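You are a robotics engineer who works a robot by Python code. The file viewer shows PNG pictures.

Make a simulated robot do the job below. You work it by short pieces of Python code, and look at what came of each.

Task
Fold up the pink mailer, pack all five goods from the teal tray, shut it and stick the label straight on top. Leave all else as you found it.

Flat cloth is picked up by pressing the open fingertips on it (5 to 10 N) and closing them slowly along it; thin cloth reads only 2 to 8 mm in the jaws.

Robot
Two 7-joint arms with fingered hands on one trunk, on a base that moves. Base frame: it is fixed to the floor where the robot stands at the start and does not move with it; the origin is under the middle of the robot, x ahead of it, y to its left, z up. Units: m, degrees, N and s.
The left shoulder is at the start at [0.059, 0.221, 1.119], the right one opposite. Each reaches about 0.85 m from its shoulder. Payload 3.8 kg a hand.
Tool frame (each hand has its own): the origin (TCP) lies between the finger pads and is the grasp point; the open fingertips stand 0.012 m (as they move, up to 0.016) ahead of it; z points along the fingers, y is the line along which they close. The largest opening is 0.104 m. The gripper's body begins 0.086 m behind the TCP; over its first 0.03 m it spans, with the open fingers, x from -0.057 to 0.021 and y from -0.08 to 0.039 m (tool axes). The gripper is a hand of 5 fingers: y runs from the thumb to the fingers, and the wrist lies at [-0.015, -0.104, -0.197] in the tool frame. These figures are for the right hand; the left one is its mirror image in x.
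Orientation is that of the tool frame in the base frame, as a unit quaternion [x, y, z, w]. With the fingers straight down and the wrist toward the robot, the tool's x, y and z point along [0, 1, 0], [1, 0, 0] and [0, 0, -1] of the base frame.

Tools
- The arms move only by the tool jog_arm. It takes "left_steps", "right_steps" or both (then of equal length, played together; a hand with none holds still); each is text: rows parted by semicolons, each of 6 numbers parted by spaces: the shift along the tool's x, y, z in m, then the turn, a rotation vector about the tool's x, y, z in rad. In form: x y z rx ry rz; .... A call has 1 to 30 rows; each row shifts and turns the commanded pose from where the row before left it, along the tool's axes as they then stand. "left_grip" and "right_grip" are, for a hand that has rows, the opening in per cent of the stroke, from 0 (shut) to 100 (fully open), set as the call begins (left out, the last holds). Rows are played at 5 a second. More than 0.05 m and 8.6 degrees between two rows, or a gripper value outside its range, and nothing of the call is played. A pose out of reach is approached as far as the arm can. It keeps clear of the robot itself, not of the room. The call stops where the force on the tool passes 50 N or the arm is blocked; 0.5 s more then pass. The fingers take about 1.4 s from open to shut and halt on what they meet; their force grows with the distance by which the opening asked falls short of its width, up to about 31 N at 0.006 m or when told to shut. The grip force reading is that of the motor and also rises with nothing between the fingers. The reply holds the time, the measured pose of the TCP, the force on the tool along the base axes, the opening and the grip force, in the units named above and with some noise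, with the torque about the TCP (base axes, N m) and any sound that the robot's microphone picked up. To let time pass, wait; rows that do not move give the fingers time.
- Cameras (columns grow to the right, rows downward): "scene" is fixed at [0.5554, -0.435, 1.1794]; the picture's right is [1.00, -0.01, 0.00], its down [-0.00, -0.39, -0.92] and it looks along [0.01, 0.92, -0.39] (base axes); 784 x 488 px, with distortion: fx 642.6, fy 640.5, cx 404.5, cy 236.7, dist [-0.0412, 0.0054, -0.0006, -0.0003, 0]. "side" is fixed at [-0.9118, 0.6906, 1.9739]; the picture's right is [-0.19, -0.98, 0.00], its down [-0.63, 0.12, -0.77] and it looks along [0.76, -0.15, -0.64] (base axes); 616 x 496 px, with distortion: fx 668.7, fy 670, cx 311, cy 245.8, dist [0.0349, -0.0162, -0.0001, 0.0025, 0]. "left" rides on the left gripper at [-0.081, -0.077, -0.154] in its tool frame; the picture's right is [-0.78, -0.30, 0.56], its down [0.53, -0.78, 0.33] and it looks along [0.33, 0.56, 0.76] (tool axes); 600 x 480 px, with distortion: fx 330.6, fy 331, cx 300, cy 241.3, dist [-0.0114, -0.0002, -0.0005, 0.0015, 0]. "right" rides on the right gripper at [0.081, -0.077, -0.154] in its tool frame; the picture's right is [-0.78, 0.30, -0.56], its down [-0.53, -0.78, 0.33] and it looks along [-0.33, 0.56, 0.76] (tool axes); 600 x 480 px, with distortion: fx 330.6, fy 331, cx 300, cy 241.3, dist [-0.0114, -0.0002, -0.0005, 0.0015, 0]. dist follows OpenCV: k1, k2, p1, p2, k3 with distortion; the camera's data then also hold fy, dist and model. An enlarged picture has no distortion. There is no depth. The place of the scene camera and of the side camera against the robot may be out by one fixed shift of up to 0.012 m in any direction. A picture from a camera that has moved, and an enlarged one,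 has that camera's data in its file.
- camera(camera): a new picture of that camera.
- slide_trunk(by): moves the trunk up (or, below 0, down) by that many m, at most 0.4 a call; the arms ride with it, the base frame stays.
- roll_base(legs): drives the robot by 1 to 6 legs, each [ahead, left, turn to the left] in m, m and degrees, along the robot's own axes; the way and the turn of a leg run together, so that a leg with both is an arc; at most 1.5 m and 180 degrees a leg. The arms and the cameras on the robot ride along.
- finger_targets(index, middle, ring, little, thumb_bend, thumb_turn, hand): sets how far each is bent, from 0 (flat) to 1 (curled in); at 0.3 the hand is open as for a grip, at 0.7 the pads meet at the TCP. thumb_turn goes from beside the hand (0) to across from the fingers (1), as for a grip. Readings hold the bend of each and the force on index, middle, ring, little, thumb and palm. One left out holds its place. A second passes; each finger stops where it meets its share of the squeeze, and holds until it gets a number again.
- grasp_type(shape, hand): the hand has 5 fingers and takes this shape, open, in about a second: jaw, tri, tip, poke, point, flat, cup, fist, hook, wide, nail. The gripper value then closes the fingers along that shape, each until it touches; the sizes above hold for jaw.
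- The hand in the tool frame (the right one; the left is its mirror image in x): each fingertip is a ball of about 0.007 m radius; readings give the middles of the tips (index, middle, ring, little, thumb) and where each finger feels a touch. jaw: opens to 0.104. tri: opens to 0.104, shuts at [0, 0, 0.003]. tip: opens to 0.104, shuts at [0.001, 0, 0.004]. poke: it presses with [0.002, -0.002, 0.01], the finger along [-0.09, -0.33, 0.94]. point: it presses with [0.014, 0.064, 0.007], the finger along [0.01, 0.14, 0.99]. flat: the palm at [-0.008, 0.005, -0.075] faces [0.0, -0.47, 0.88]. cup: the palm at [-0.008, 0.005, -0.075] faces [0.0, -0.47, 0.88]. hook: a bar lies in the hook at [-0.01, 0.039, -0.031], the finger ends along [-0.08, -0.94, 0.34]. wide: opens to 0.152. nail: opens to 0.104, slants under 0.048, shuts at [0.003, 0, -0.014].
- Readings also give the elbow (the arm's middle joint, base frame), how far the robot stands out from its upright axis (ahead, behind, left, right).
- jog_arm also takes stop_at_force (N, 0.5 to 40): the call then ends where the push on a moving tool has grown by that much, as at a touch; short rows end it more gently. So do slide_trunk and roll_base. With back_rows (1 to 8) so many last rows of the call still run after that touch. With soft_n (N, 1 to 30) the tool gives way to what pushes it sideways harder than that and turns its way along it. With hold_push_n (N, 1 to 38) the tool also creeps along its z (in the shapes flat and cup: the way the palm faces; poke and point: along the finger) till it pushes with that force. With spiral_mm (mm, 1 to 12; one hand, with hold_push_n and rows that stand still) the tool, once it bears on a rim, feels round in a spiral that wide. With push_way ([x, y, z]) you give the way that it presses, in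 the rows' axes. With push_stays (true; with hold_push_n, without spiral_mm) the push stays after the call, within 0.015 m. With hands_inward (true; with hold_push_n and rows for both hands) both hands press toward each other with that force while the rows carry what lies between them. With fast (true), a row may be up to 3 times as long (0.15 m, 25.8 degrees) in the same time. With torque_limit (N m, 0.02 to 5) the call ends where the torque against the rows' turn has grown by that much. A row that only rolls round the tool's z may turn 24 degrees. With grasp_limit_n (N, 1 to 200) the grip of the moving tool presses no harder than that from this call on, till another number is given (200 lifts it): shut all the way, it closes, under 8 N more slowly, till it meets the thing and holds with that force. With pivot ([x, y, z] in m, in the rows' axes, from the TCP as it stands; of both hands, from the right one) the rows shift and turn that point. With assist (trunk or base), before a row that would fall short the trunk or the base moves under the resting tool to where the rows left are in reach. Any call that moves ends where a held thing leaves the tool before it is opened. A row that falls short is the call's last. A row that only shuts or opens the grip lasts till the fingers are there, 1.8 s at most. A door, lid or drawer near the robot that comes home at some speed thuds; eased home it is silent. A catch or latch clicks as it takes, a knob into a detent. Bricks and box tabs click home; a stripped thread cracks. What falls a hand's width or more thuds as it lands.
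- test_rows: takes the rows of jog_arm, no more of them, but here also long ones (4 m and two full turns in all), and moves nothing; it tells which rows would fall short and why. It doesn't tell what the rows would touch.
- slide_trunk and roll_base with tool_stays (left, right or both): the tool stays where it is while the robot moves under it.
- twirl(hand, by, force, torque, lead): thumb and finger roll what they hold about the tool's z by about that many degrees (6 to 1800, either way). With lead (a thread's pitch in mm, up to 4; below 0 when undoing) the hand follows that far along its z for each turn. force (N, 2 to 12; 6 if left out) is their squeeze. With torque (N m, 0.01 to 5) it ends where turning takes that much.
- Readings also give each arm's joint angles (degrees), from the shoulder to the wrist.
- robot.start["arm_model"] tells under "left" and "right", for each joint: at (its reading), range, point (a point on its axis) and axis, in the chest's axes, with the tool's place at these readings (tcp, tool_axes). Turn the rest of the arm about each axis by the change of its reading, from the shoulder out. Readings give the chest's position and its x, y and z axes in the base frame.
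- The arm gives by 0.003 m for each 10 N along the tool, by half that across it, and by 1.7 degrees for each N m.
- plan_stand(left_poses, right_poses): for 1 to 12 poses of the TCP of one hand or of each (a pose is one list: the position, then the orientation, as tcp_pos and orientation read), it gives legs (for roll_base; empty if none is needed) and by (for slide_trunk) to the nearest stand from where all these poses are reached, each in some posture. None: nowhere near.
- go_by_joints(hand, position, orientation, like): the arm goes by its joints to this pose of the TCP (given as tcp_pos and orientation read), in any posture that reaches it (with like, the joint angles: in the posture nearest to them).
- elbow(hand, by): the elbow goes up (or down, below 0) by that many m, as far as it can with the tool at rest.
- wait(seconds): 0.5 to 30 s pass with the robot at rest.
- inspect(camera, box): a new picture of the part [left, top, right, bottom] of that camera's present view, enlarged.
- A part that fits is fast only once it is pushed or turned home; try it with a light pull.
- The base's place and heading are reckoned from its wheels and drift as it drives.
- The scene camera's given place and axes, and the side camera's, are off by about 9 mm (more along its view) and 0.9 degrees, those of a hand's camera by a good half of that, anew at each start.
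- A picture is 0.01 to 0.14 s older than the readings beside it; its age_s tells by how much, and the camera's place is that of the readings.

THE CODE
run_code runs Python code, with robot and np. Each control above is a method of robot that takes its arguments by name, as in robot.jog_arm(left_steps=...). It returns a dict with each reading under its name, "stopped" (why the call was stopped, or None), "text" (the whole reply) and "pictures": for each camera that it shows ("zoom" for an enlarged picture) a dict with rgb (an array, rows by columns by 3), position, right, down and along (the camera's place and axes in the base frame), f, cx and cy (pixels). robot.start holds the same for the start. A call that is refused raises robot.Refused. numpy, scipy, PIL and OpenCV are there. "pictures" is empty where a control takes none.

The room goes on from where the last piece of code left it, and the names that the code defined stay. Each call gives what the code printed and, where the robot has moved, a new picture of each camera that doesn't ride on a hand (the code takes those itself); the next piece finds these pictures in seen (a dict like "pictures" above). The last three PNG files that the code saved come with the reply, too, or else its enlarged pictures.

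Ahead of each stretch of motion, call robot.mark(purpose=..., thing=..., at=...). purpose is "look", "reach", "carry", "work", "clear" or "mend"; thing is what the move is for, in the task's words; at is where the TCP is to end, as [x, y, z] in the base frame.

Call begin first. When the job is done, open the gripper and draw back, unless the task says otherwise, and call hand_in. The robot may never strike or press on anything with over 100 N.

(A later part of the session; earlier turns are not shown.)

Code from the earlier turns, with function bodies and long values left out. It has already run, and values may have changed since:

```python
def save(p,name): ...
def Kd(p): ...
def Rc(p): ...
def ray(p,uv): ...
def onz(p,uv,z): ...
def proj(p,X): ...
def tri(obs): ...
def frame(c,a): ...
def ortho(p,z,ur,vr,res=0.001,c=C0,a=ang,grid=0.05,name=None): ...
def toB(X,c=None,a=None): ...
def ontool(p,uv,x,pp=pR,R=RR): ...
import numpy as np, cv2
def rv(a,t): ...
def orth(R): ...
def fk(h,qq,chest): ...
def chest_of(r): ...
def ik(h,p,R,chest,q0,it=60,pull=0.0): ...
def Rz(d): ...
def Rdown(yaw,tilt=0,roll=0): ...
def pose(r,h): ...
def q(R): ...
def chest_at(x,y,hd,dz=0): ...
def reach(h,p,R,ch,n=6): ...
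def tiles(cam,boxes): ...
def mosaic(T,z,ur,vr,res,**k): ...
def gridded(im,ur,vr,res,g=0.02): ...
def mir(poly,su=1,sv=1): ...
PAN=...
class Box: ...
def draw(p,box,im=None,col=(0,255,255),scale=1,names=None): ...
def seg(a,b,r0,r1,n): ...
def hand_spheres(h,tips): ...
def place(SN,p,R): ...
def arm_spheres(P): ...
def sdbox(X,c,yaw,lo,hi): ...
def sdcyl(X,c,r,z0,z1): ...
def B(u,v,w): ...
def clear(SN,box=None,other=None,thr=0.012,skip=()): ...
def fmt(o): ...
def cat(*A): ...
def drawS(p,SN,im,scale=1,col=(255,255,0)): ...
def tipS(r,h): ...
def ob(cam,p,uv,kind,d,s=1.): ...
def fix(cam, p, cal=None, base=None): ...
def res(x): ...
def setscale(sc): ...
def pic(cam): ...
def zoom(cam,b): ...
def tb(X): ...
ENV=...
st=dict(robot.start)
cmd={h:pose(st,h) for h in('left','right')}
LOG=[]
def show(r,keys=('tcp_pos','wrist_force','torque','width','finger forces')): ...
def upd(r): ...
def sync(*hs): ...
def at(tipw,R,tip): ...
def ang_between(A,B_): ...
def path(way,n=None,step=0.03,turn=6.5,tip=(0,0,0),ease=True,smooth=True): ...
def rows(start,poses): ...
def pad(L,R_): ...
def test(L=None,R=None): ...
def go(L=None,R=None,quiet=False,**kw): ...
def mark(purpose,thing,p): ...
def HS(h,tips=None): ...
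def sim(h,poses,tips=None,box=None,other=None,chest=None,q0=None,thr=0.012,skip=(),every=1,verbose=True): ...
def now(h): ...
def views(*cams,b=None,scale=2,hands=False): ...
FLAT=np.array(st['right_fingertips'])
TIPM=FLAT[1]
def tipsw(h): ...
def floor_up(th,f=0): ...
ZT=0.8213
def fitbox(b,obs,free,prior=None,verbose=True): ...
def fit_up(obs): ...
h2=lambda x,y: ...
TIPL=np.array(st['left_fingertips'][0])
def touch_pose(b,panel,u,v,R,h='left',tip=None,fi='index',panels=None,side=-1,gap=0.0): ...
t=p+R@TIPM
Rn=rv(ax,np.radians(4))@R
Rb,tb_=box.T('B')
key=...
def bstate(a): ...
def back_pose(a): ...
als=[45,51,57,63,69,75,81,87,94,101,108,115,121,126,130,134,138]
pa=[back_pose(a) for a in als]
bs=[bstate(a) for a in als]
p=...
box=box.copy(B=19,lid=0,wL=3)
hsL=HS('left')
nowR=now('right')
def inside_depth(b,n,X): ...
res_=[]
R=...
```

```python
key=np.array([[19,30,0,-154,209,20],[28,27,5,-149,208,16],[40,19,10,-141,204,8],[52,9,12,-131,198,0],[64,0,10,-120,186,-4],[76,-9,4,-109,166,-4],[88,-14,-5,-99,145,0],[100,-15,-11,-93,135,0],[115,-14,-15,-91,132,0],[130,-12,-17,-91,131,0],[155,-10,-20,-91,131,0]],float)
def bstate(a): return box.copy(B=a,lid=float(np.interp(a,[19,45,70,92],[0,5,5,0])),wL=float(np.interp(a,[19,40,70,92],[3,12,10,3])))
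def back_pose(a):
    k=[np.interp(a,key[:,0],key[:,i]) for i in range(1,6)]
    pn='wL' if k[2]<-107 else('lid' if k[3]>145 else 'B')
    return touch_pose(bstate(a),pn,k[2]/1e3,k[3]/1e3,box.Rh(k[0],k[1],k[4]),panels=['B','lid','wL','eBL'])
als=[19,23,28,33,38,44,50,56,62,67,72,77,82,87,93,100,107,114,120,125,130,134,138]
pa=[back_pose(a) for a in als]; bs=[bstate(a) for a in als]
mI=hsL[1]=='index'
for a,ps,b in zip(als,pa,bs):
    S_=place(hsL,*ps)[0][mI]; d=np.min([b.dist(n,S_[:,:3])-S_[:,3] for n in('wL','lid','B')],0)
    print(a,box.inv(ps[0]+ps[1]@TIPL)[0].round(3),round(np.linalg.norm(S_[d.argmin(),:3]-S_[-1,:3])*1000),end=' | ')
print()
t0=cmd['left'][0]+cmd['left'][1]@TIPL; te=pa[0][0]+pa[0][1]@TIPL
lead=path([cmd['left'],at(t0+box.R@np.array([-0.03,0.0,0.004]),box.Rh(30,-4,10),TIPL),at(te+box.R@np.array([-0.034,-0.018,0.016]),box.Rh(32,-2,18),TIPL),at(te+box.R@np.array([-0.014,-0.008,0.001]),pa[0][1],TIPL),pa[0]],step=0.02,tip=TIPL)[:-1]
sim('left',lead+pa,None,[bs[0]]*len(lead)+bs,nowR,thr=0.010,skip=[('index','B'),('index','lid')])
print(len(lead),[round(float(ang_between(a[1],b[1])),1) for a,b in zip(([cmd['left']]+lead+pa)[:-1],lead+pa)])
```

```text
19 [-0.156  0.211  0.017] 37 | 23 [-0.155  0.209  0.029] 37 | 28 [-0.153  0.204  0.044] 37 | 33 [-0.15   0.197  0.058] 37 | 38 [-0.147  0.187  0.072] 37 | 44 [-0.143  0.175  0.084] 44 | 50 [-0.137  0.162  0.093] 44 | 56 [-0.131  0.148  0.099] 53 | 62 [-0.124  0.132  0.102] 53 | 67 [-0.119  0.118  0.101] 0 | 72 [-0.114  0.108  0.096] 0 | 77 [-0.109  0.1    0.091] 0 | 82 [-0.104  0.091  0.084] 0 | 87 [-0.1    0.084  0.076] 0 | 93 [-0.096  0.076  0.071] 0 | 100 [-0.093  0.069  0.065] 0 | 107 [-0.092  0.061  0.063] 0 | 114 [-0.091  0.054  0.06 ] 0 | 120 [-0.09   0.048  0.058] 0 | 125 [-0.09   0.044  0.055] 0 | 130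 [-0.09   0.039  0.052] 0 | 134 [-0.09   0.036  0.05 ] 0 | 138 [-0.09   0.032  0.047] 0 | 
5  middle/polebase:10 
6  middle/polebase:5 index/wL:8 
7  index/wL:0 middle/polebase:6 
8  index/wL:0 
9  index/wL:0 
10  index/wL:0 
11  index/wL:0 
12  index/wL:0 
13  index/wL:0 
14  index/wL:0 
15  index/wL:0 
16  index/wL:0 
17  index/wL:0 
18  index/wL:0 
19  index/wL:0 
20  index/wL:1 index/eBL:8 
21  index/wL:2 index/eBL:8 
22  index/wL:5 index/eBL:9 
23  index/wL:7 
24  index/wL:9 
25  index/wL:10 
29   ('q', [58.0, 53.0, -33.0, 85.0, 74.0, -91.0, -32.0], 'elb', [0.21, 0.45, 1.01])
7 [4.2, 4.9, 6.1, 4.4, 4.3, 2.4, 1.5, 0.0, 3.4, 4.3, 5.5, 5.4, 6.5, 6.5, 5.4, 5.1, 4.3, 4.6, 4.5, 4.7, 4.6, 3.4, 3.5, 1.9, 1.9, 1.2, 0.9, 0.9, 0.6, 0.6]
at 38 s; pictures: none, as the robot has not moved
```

```python
mark('mend','pink mailer',pa[0][0])
r=go(lead+pa[:1],None,quiet=True); print(r['stopped'],st['left_finger forces'])
mark('work','pink mailer',pa[20][0])
r=go(pa[1:11],None); print(st.get('left_touch'))
V=views('left','scene',b=bs[10],hands=True)
```

```text
None [0.1, 0.0, 0.0, 0.0, 0.1, 0.0]
t 43.2 stopped: None
  left {'tcp_pos': [0.5602, 0.4171, 0.8845], 'wrist_force': [1.3, 1.0, -2.1], 'torque': [0.03, 0.13, 0.2], 'width': 0.0515, 'finger forces': [2.3, 0.0, 0.1, 0.1, 0.0, 0.1]}
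  right {'tcp_pos': [0.5582, 0.1039, 0.8047], 'wrist_force': [-5.8, -1.1, 23.7], 'torque': [1.58, -1.94, 0.28], 'width': 0.162, 'finger forces': [7.5, 7.3, 8.3, 0.0, 0.0, 0.1]}
  + left_touch [[-0.0166, 0.1018, -0.0273], None, None, None, None]
  + right_still pressing with 22
  + right_touch [[0.0069, 0.0968, -0.0209], [-0.015, 0.1111, -0.02], [-0.0372, 0.0991, -0.0211], None, None]
  + left joints allow a turn about the tool's z of [50.0, -200.0]
  err left [-1.8  3.6 -0.6] 0.5 elbow [0.1747, 0.4651, 0.9991] [44.1, 57.4, -13.7, 74.3, 91.0, -77.9, -46.7]
[[-0.0166, 0.1018, -0.0273], None, None, None, None]
at 44 s; pictures: scene, side, v_left.png, v_scene.png
```

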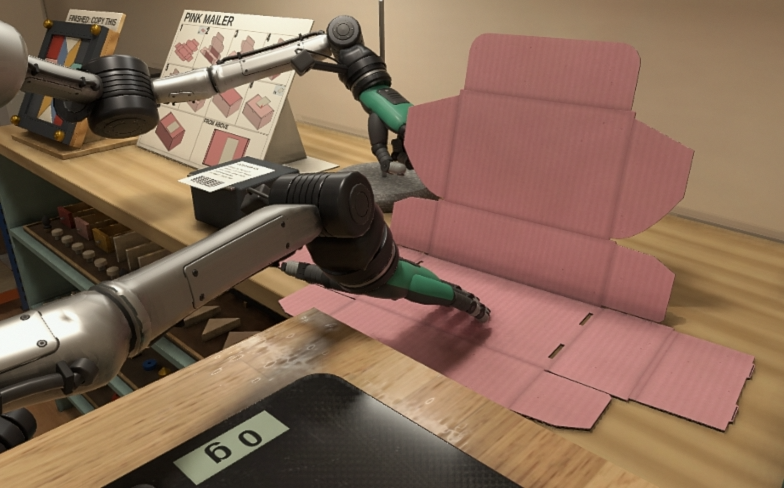

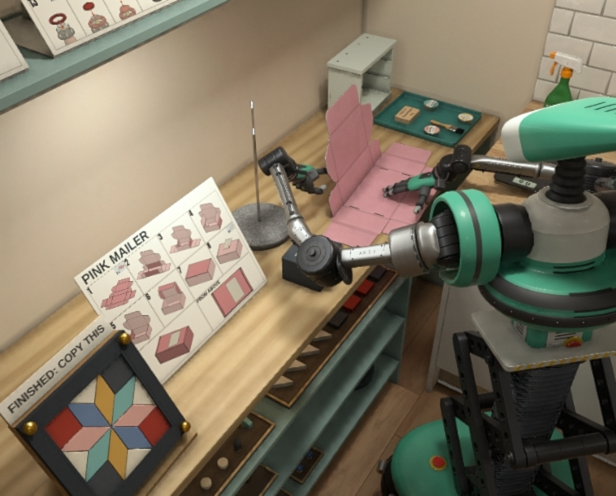

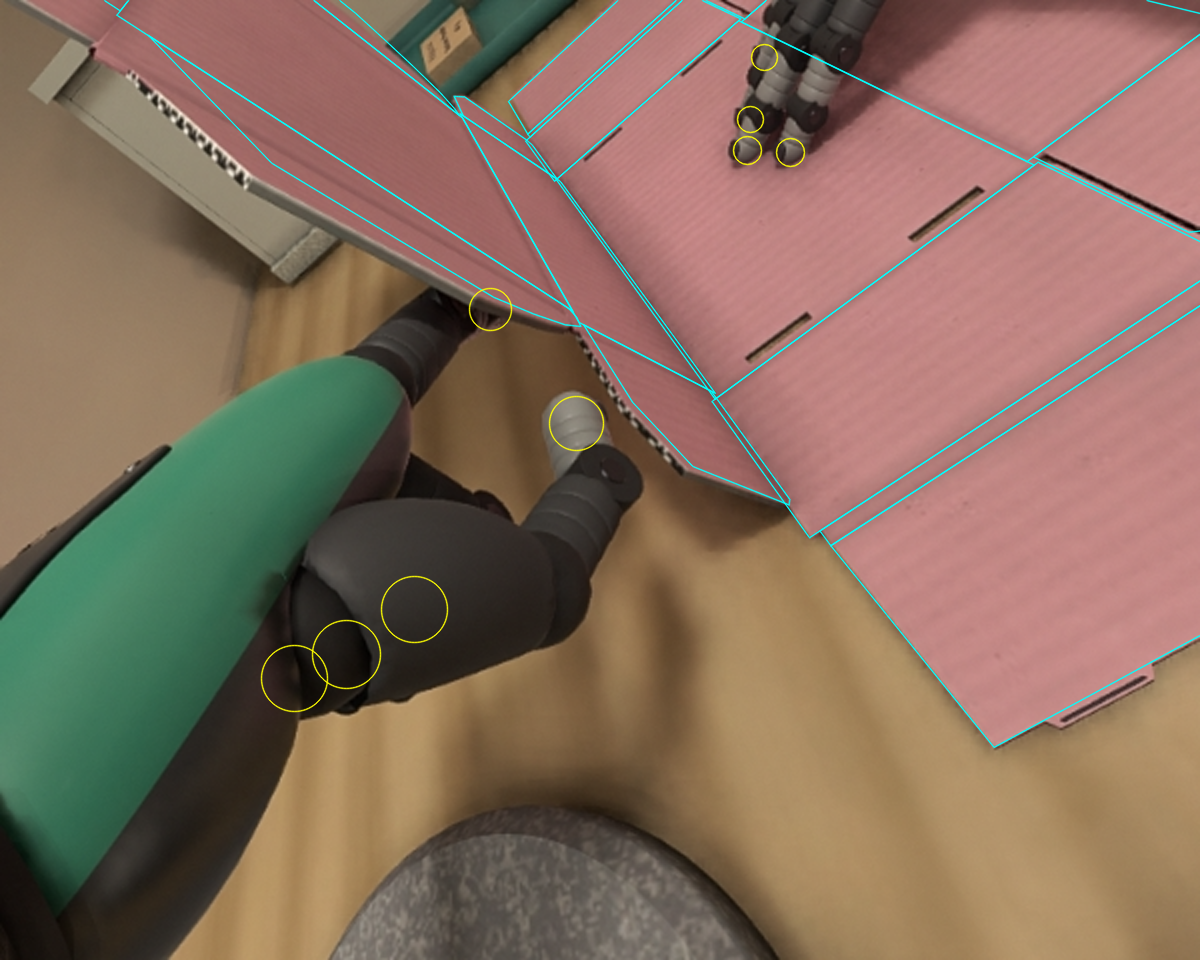

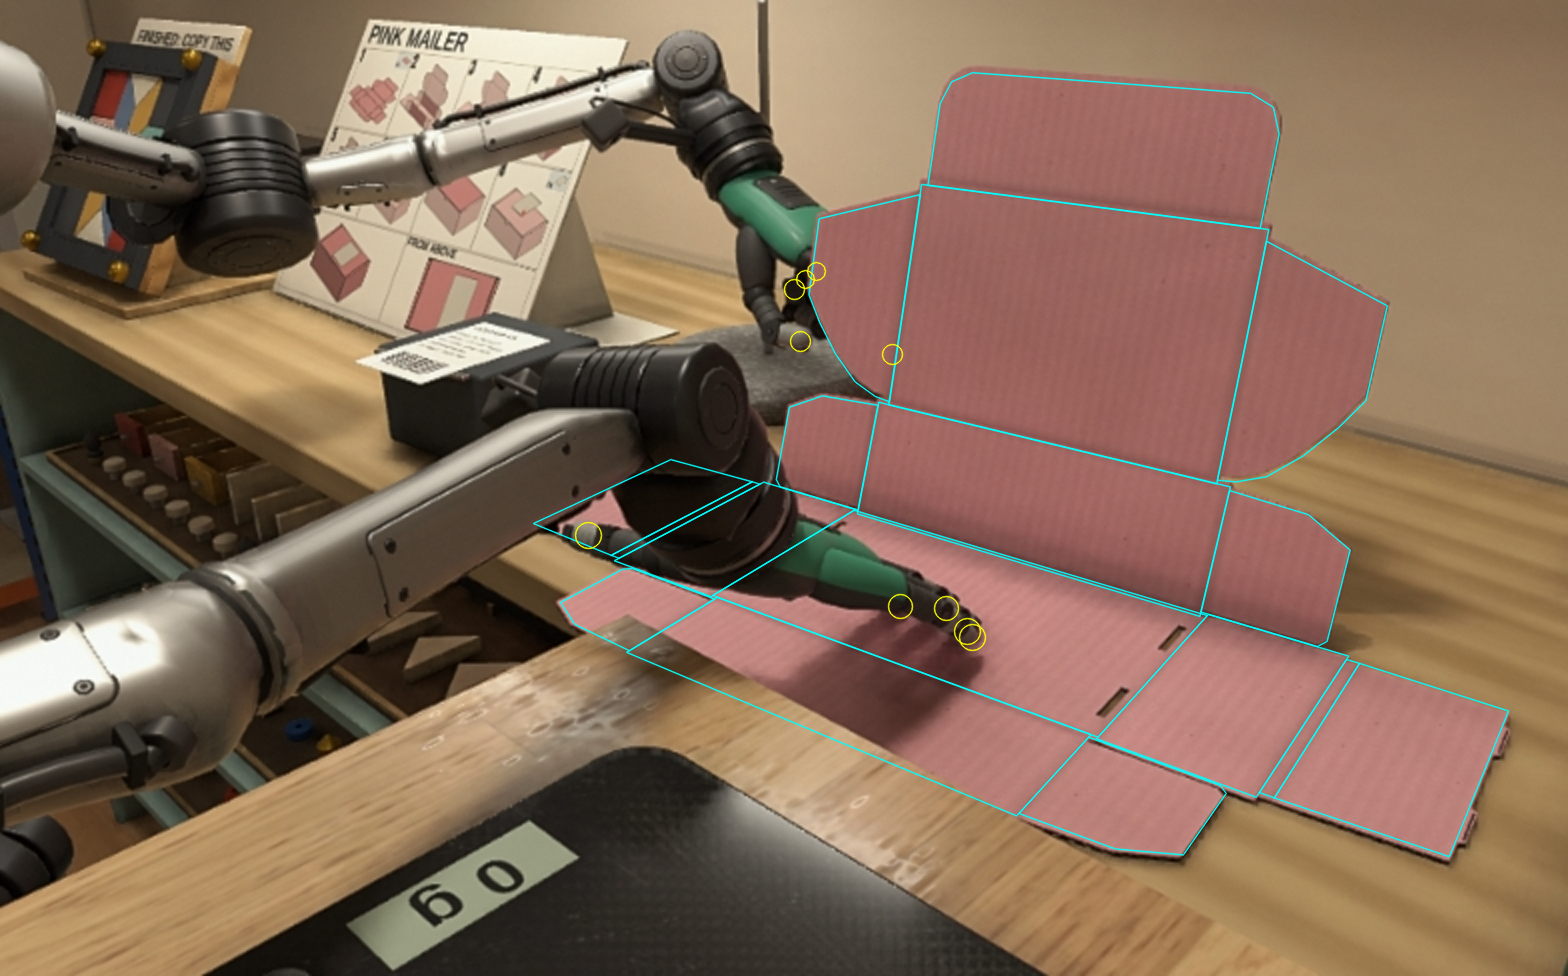

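```python
r=go(pa[11:21],None); print(st.get('left_touch'))
V=views('left','scene',b=bs[20],hands=True)
```

```text
t 46.0 stopped: None
  left {'tcp_pos': [0.5443, 0.3585, 0.88], 'wrist_force': [0.8, 2.6, 0.1], 'torque': [-0.08, -0.07, 0.2], 'width': 0.0471, 'finger forces': [2.6, 0.1, 0.0, 0.0, 0.0, 0.0]}
  right {'tcp_pos': [0.5584, 0.1042, 0.8043], 'wrist_force': [-2.3, -0.6, 23.1], 'torque': [1.44, -2.04, 0.03], 'width': 0.16, 'finger forces': [0.1, 12.0, 10.9, 0.1, 0.0, 0.1]}
  + left_touch [[-0.024, 0.0994, -0.02], None, None, None, None]
  + right_still pressing with 22
  + right_touch [None, [-0.0159, 0.1109, -0.0215], [-0.0374, 0.0978, -0.0214], None, None]
  + left joints allow a turn about the tool's z of [60.0, -190.0]
  err left [-0.5  2.1 -0.8] 0.8 elbow [0.2124, 0.4418, 1.0112] [56.8, 52.5, -29.9, 82.9, 73.1, -91.4, -34.1]
[[-0.024, 0.0994, -0.02], None, None, None, None]
at 46 s; pictures: scene, side, v_left.png, v_scene.png
```

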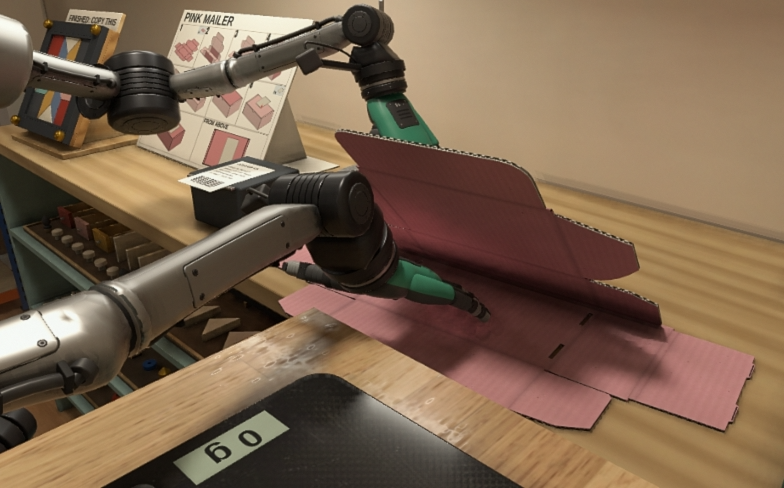

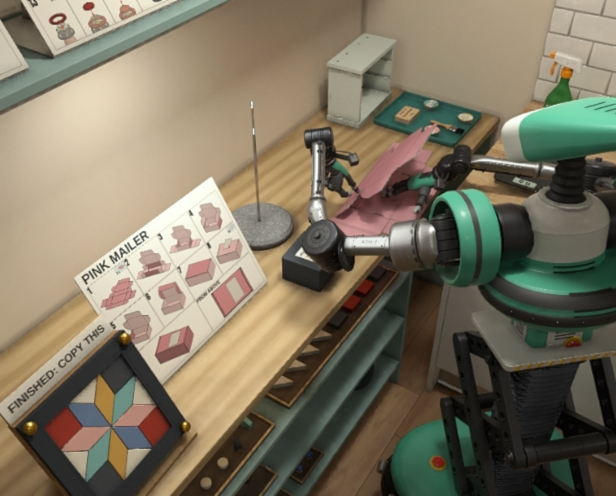

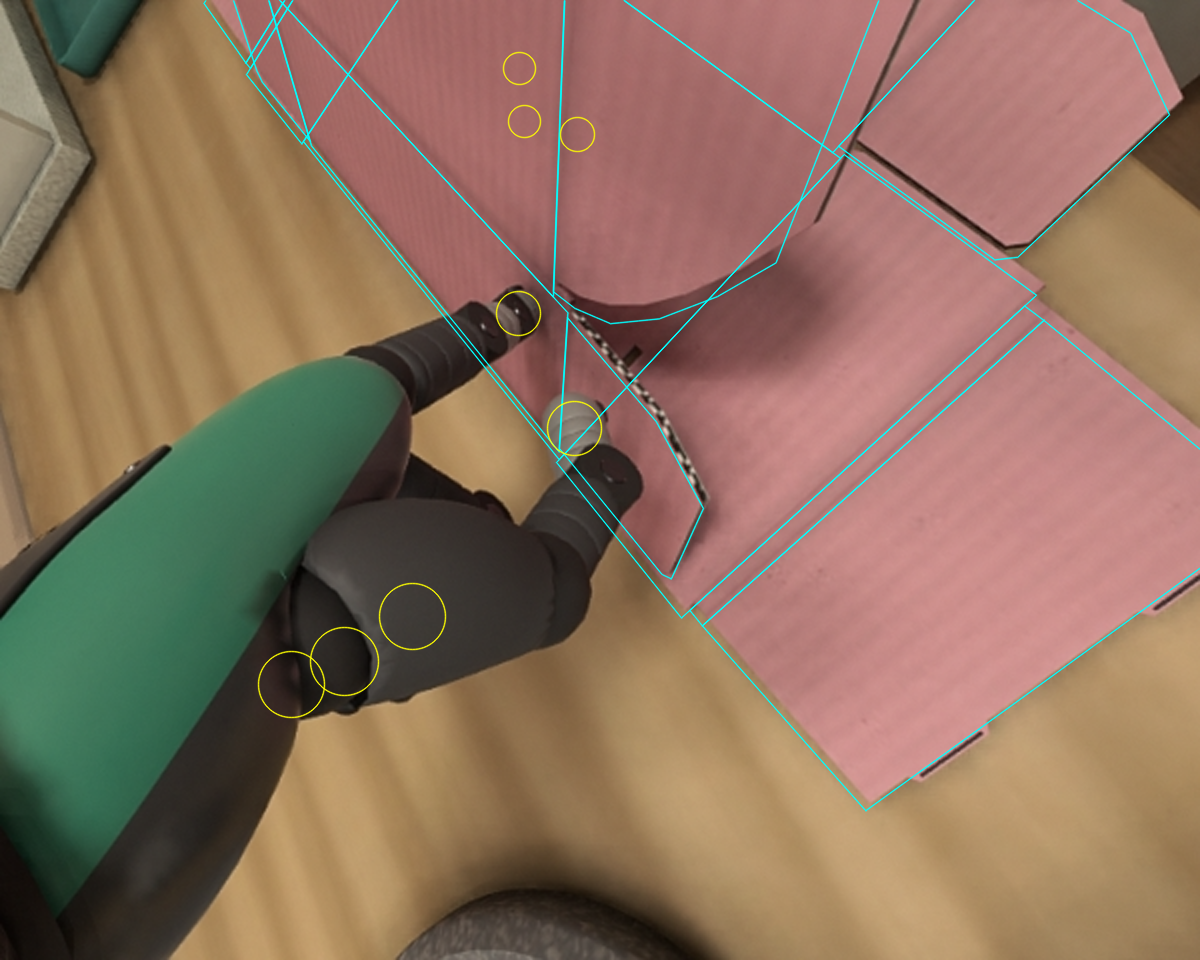

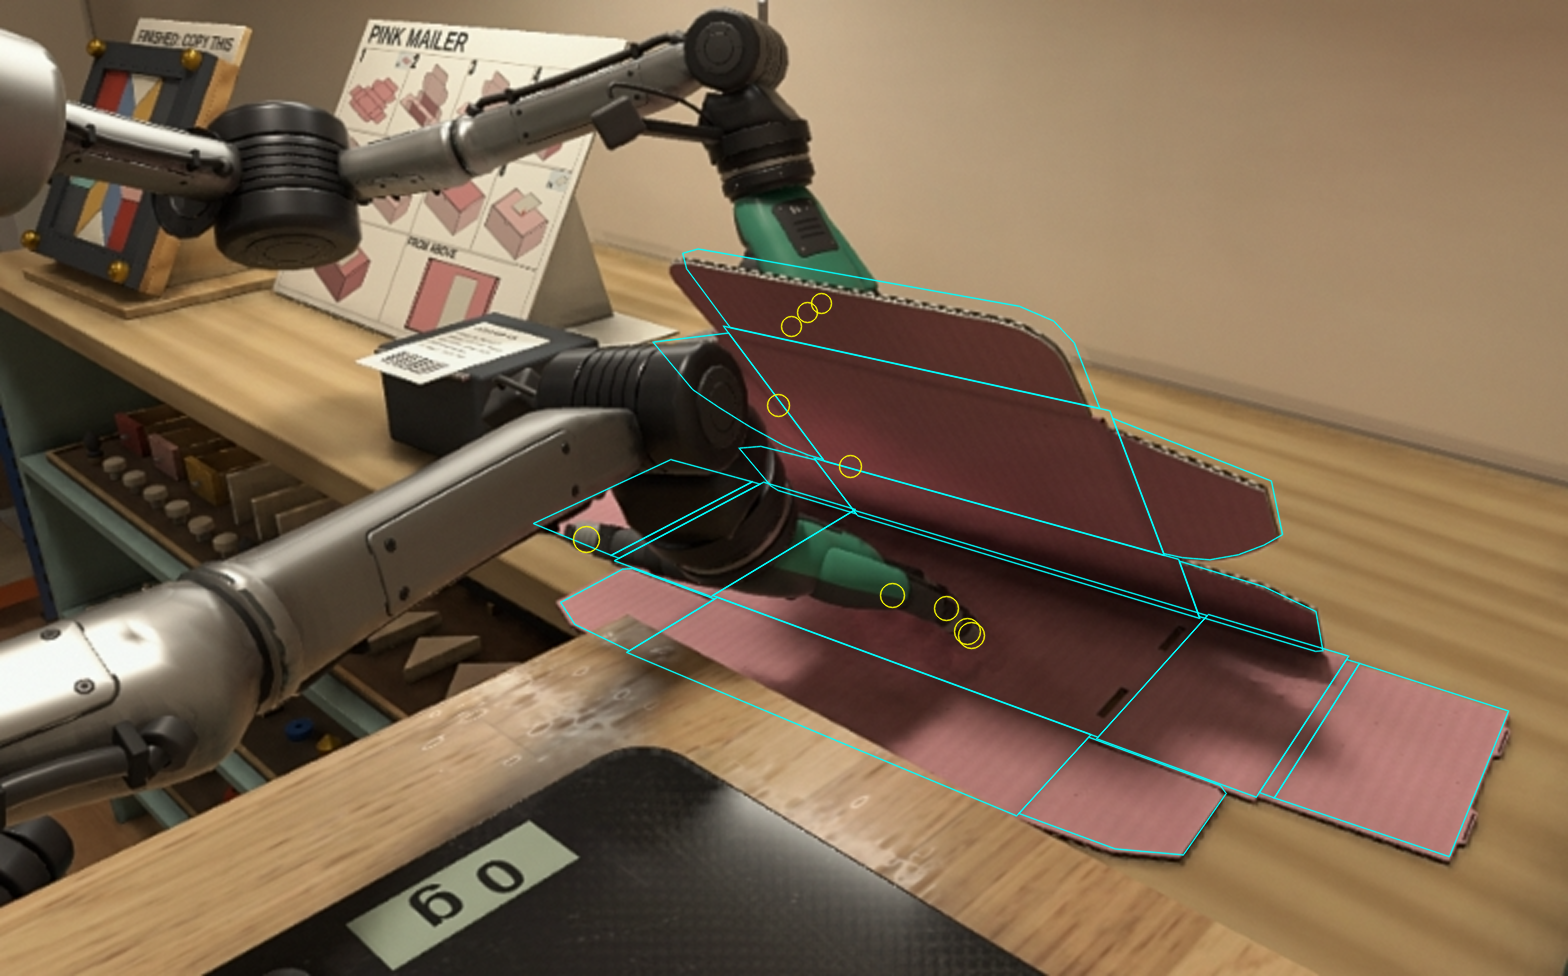

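```python
def wall_pose(a,u=-0.092,v=0.132,R=None):
    return touch_pose(box.copy(B=a,lid=0,wL=3),'B',u,v,box.Rh(-14,-15,0) if R is None else R,panels=['B','lid','wL','eBL'])
mark('clear','pink mailer',wall_pose(88)[0])
for seq in ([125,118,110,103],[97,91,86]):
    r=go([wall_pose(a) for a in seq],None,quiet=True); print(seq[-1],r['t'],st['left_finger forces'],st['left_wrist_force'])
    if st['left_finger forces'][0]<0.3: break
V=views('left','scene',b=box.copy(B=seq[-1]),hands=True)
```

```text
103 48.1 [1.6, 0.0, 0.1, 0.0, 0.0, 0.0] [1.6, 0.5, -0.1]
86 49.7 [1.7, 0.0, 0.0, 0.0, 0.1, 0.0] [0.9, 2.5, -0.2]
at 50 s; pictures: scene, side, v_left.png, v_scene.png
```

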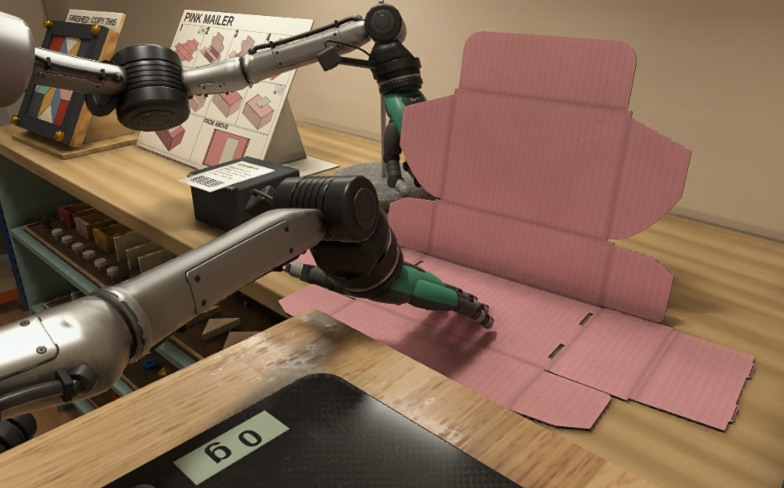

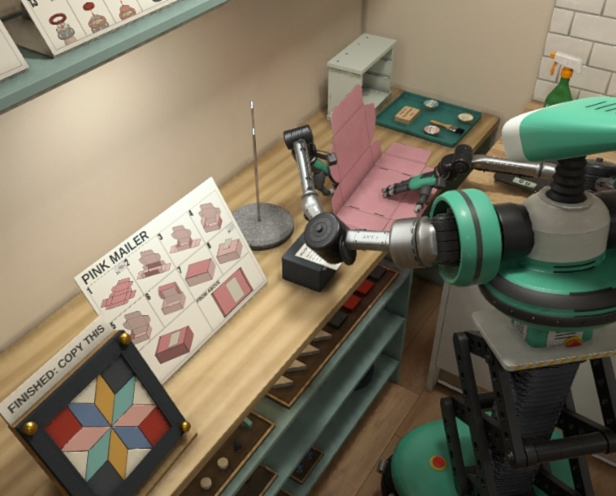

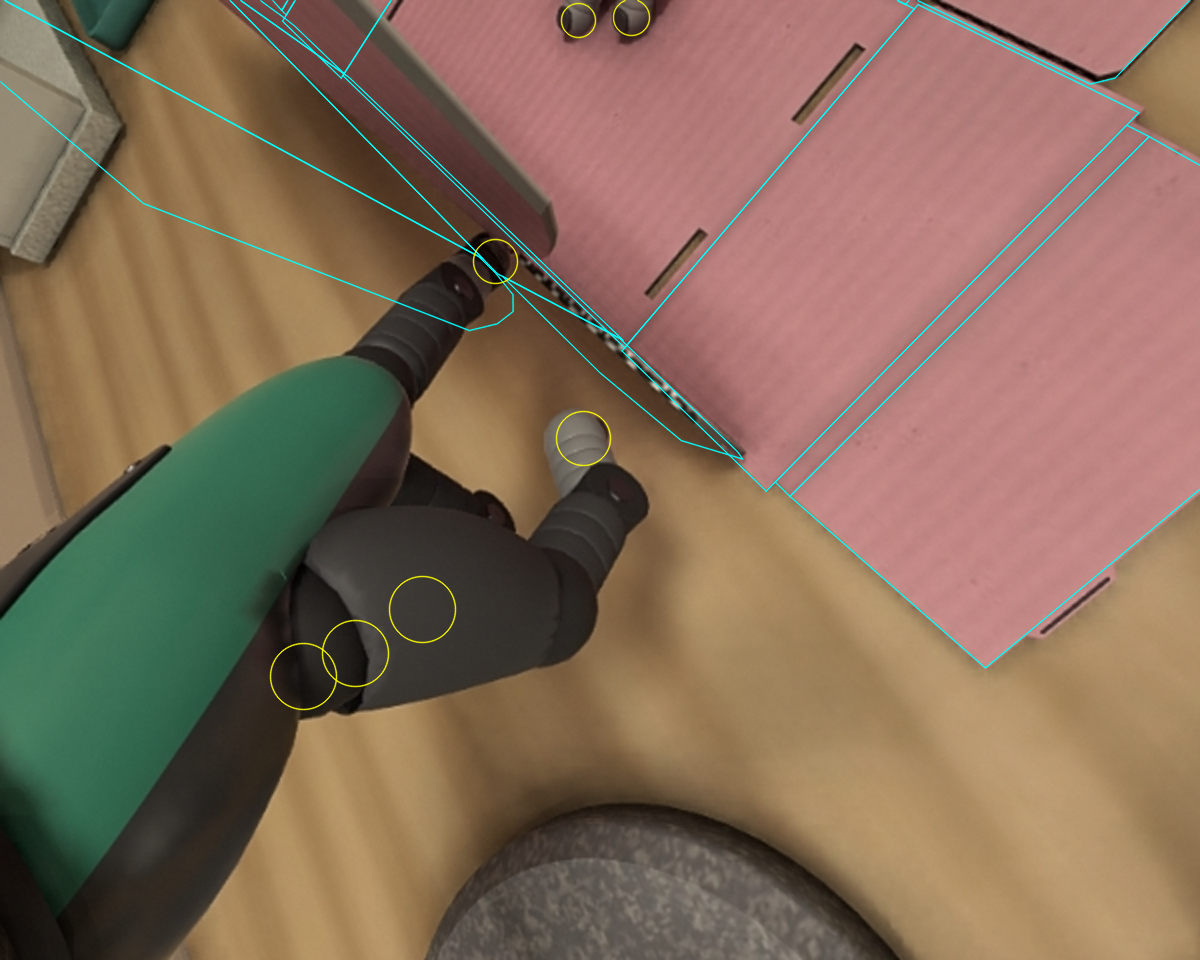

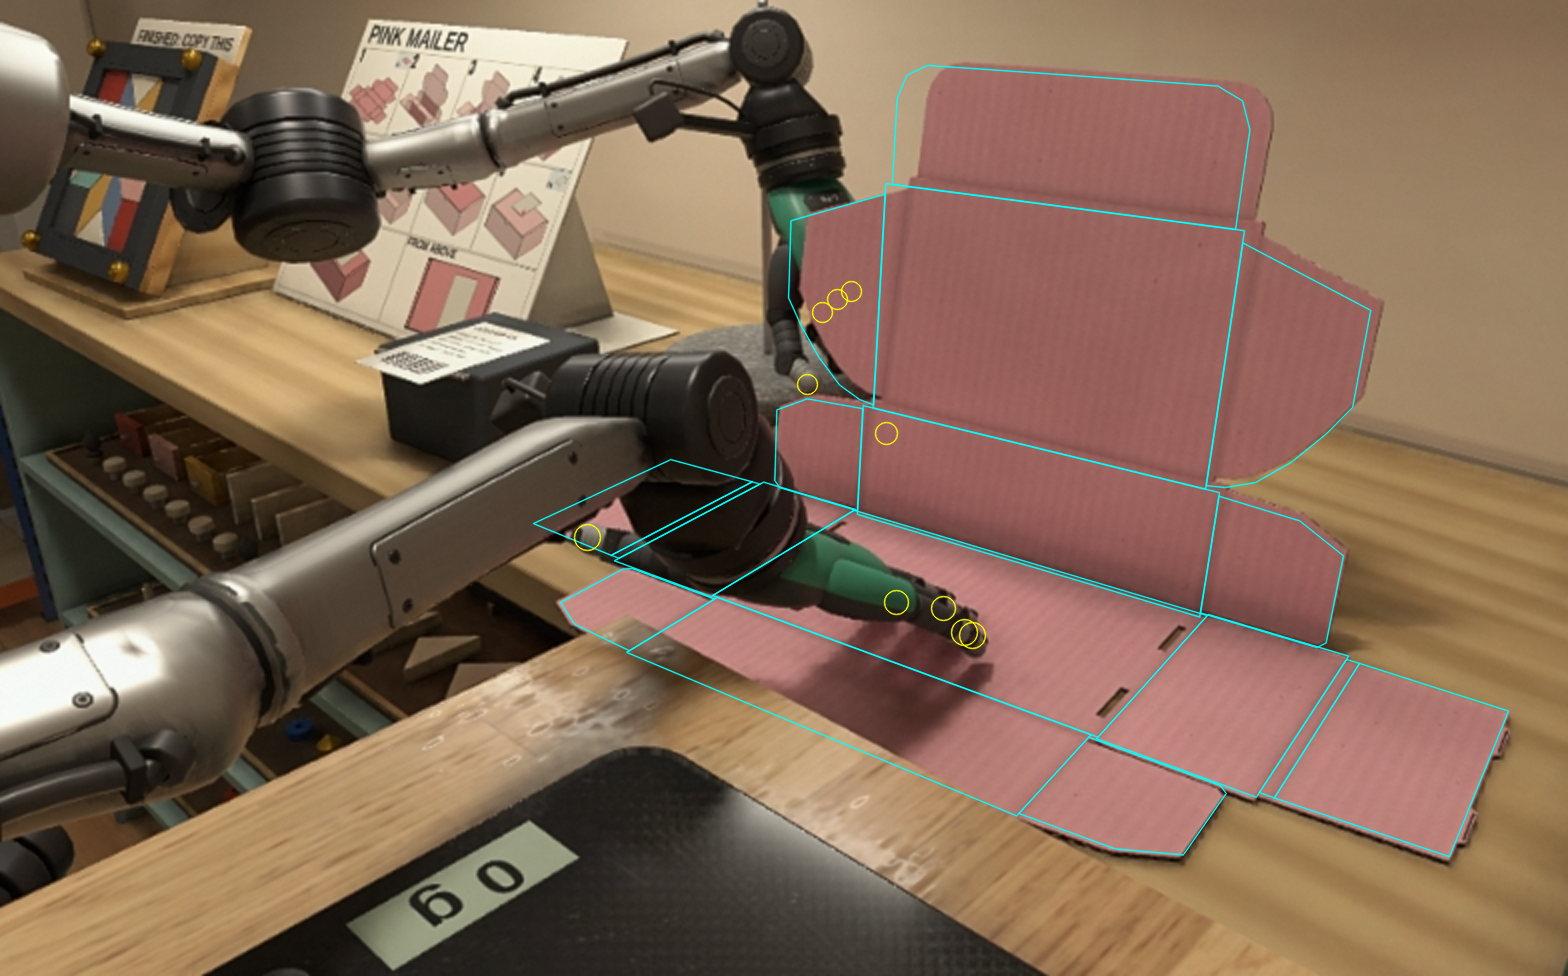

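```python
print(st.get('left_touch'),st['left_fingertips'],st['left_bend'])
for l in LOG[-4:]: print(l['t'],l['left_fingertips'][0],l.get('left_touch'),l['left_wrist_force'],l['left_torque'],l['left_tcp_pos'])
ps=V['scene']
b2=fitbox(box.copy(B=80,lid=0,wL=10),[(ps,h2(912,178),'lid',(-105,278)),(ps,h2(1264,223),'lid',(105,278)),(ps,h2(1383,300),'wR',(170,249)),(ps,h2(1348,550),'eBR',(179,125)),(ps,h2(1226,487),'B',(112.5,142)),(ps,h2(805,217),'wL',(-170,249)),(ps,h2(803,300),'wL',(-170,201))],['B','lid','wL'])
z=zoom('left',[170,60,370,220]); z=zoom('side',[270,70,420,230])
```

```text
[[-0.0267, 0.1098, -0.036], None, None, None, None] [[-0.0225, 0.103, -0.0347], [0.0099, -0.0067, -0.0572], [0.0253, -0.01, -0.0625], [0.037, -0.0101, -0.0665], [-0.0261, 0.0285, -0.0291]] [0.0, 1.0, 1.0, 1.0, 0.94, 0.79]
43.2 [-0.0118, 0.097, -0.0254] [[-0.0166, 0.1018, -0.0273], None, None, None, None] [1.3, 1.0, -2.1] [0.03, 0.13, 0.2] [0.5602, 0.4171, 0.8845]
46.0 [-0.0194, 0.0933, -0.0211] [[-0.024, 0.0994, -0.02], None, None, None, None] [0.8, 2.6, 0.1] [-0.08, -0.07, 0.2] [0.5443, 0.3585, 0.88]
48.1 [-0.0106, 0.1026, -0.0326] [[-0.015, 0.1083, -0.0341], None, None, None, None] [1.6, 0.5, -0.1] [-0.01, 0.03, 0.18] [0.5711, 0.3847, 0.8856]
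49.7 [-0.0225, 0.103, -0.0347] [[-0.0267, 0.1098, -0.036], None, None, None, None] [0.9, 2.5, -0.2] [0.08, 0.02, 0.21] [0.566, 0.4042, 0.8752]
fit [0.6495 0.1882 0.8243] -37.1 [0. 0. 0.] {'B': 75.5, 'lid': 3.8, 'wL': 12.2} res mm [-0.2  2.8 -1.   2.7 -0.2  2.8  0.   0.2  0.7  0.1  1.6  0.7 -2.2 -3.1]
at 50 s; pictures: 128_zoom.png, 130_zoom.png
```

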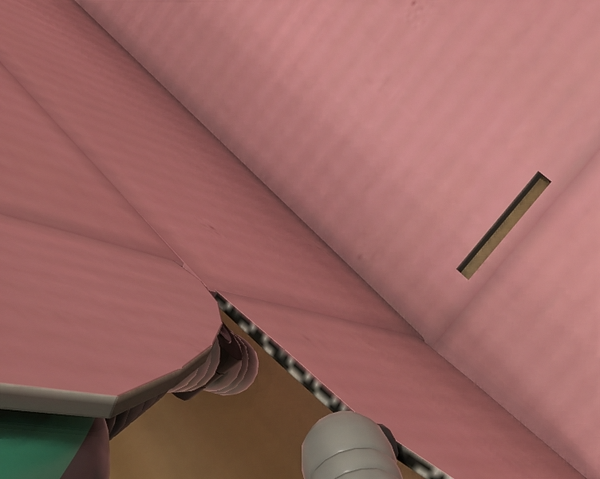

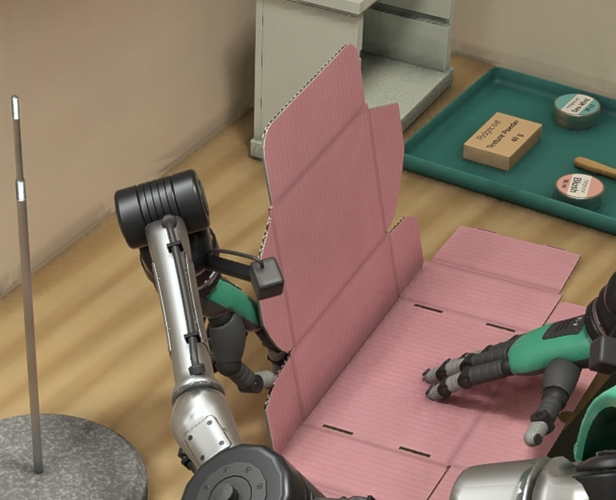

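```python
for i in range(3):
    r=upd(robot.wait(seconds=0.5)); print(r['t'],r['left_fingertips'][0],r['left_bend'],r.get('left_touch'),r['left_finger forces'],r['left_wrist_force'],r.get('left_mean force'),r['left_tcp_pos'],r['right_wrist_force'],r['right_tcp_pos'])
V=views('left','scene',b=box.copy(B=80),hands=True)
```

```text
50.8 [-0.0137, 0.0965, -0.0262] [0.0, 1.0, 1.0, 1.0, 0.99, 0.81] [[-0.0198, 0.0866, -0.0397], None, None, None, None] [1.4, 0.0, 0.0, 0.0, 0.1, 0.1] [0.0, 1.0, -0.3] [0.65, 0.95, -0.4] [0.5656, 0.4041, 0.8751] [-3.7, -0.6, 24.0] [0.5567, 0.1042, 0.8026]
51.4 [-0.011, 0.0975, -0.0276] [0.0, 1.0, 1.0, 1.0, 1.0, 0.79] [[-0.0192, 0.086, -0.0388], None, None, None, None] [0.7, 0.1, 0.0, 0.0, 0.0, 0.1] [0.6, -0.6, 0.1] [0.51, 1.33, 0.0] [0.5672, 0.4042, 0.8766] [1.9, -1.7, 23.0] [0.5618, 0.1028, 0.8046]
51.9 [-0.0086, 0.0923, -0.0219] [0.03, 1.0, 1.0, 1.0, 0.95, 0.8] [[-0.0164, 0.0808, -0.0395], None, None, None, None] [1.0, 0.0, 0.0, 0.0, 0.2, 0.0] [0.3, 1.0, -0.4] [0.21, 0.68, 0.07] [0.5662, 0.4037, 0.8759] [0.0, 0.0, 22.6] [0.5596, 0.1038, 0.8056]
at 52 s; pictures: scene, side, v_left.png, v_scene.png
```

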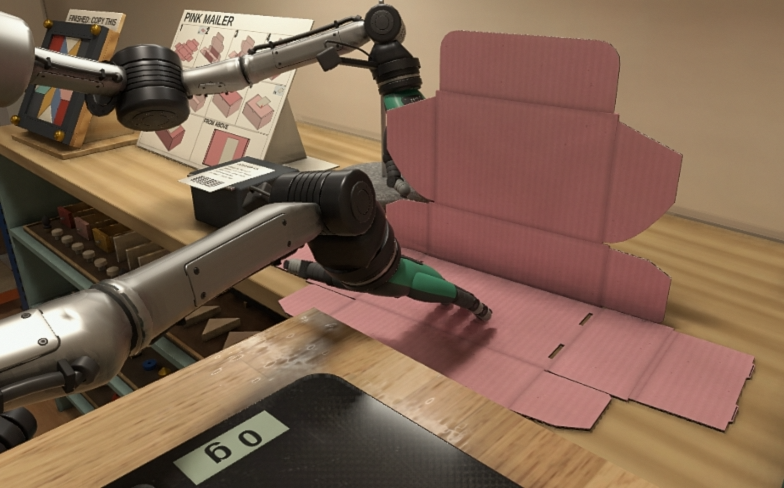

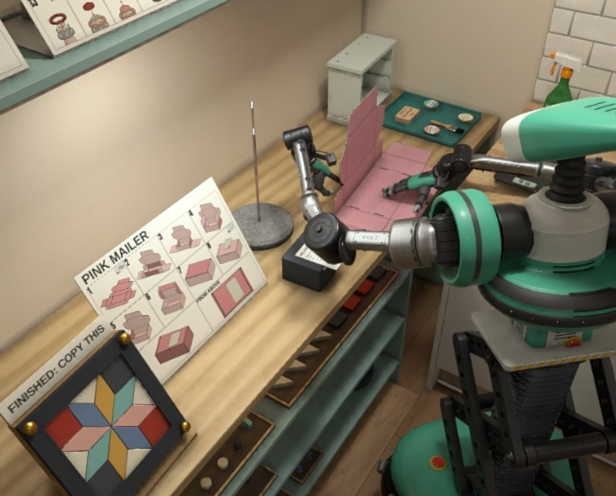

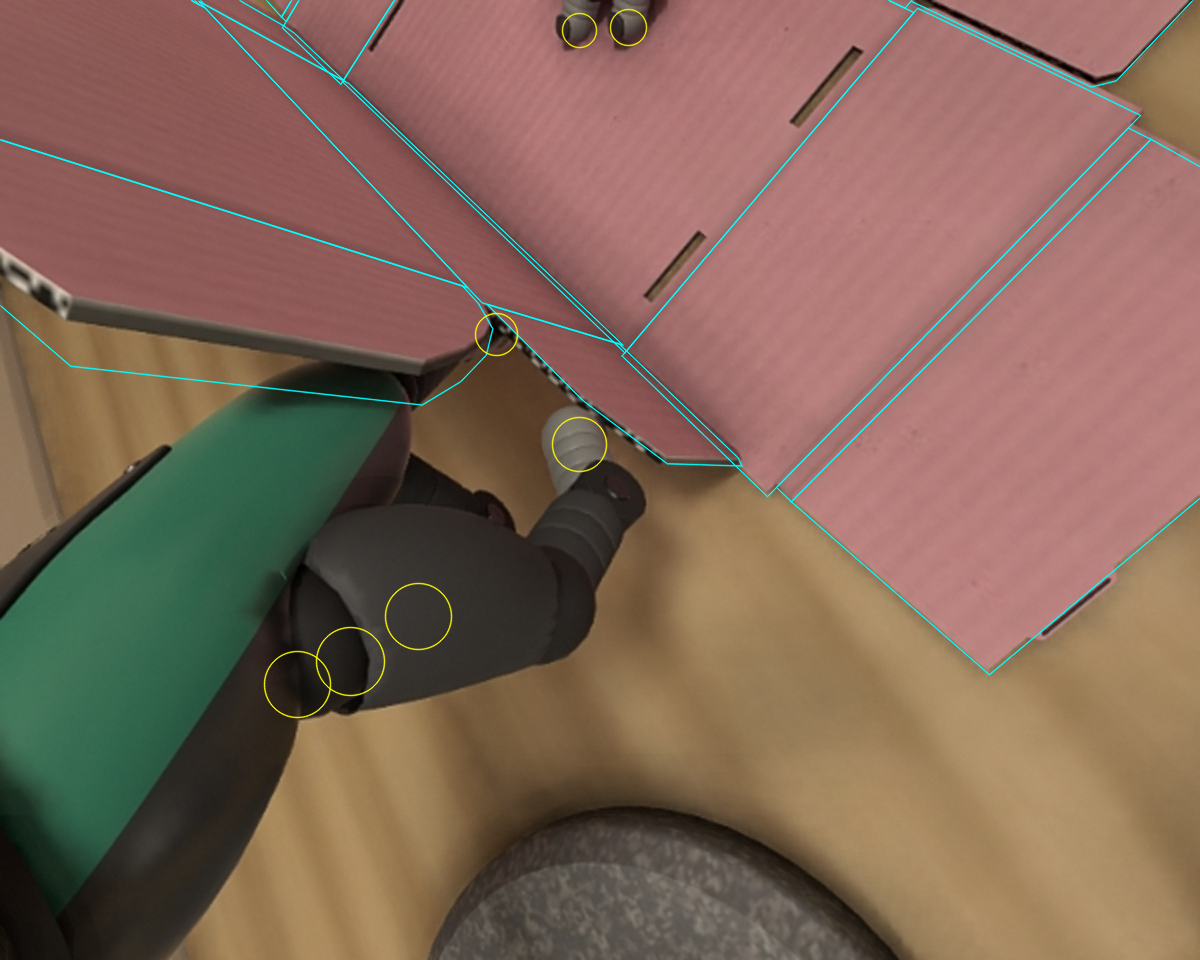

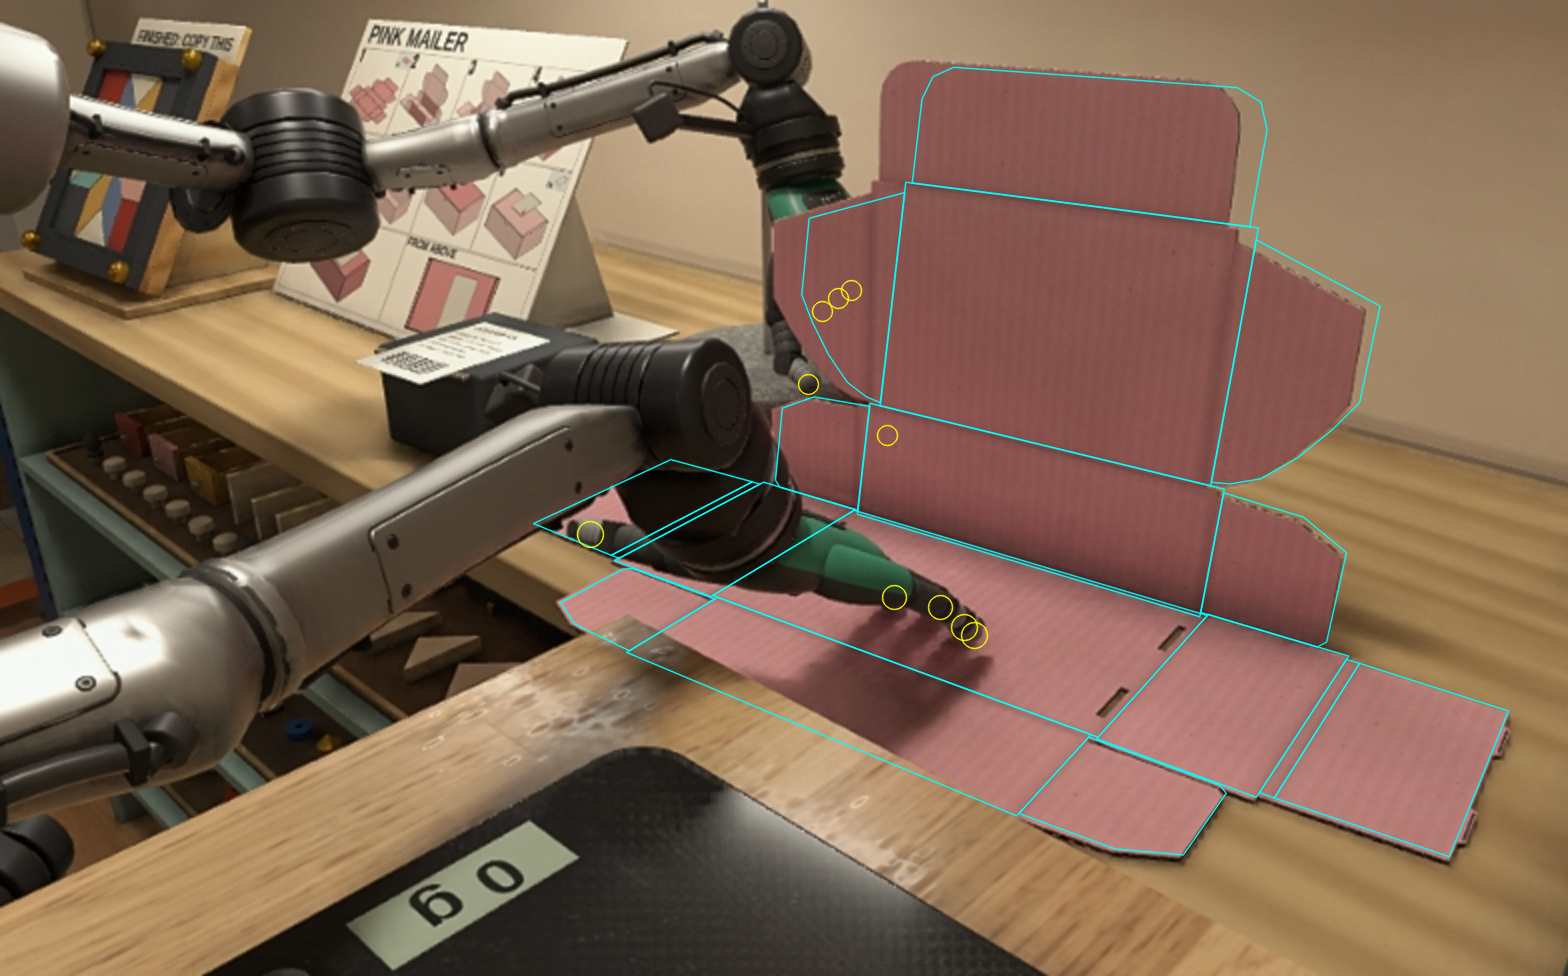

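```python
STY=np.array([[-0.0115,0.096,-0.0249],[0.0099,-0.0067,-0.0572],[0.0253,-0.01,-0.0625],[0.037,-0.0101,-0.0665],[-0.0277,0.0318,-0.0303]])
NOM={'left':STY,'right':FLAT.copy()}
def HS(h,tips=None): return hand_spheres(h,NOM[h] if tips is None else tips)
def wall_pose(a,u=-0.088,v=0.130):
    R=box.Rh(np.interp(a,[90,170],[-14,-6]),np.interp(a,[90,130,170],[-15,-18,-26]),0)
    return touch_pose(box.copy(B=a,lid=0,wL=3),'B',u,v,R,tip=STY[0],panels=['B','lid','wL','eBL'])
a1=[92,100,109,118,126,133,138]; a2=[144,151,158,164,168,170]
p1=[wall_pose(a) for a in a1]; p2=[wall_pose(a) for a in a2]
sim('left',p1+p2,None,[box.copy(B=a,lid=0,wL=3) for a in a1+a2],None,thr=0.008,skip=[('index','B'),('index','lid')])
sync('right'); p,R=cmd['right']; t=p+R@TIPM; print(box.inv(t))
R3=box.Rh(86,-6)
out=path([cmd['right'],at(t+[0,0,0.018]+box.R@np.array([0,-0.012,0]),R,TIPM),at(box.P(-0.01,-0.11,0.06),R3,TIPM),at(box.P(-0.03,-0.205,0.125),R3,TIPM)],tip=TIPM,step=0.035)
o,_=sim('right',out,None,box.copy(B=140,lid=2),None,thr=0.02,skip=['floor','bench'])
print([fmt(clear(o[-1],box.copy(B=a,lid=2),thr=0.03)) for a in(145,152,160,168)],[min(ENV['counter'](box.copy(B=a).outline('flap'))).round(3) for a in(160,165,170,175)])
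test(None,out); print(len(out))
```

```text
0  index/wL:4 thumb/eBL:6 
1  index/wL:7 thumb/eBL:8 
12   ('q', [58.0, 50.0, -35.0, 87.0, 66.0, -97.0, -22.0], 'elb', [0.22, 0.43, 1.0])
[[-0.0033 -0.0157 -0.0027]]
0  wrist/flap:17 
2  thumb/counter:18 
7   ('q', [86.0, 45.0, -71.0, 124.0, -107.0, 76.0, -152.0], 'elb', [0.28, -0.41, 1.08])
['', 'middle/flap:17 index/flap:26 ring/flap:27', '', ''] [np.float64(0.04), np.float64(0.032), np.float64(0.027), np.float64(0.024)]
every row is in reach
right fingertips at the last pose, as now bent (base frame): [[0.487, 0.054, 0.947], [0.513, 0.049, 0.944], [0.523, 0.023, 0.946], [0.525, -0.002, 0.963], [0.337, 0.028, 1.033]]
8
at 52 s; pictures: scene, side
```

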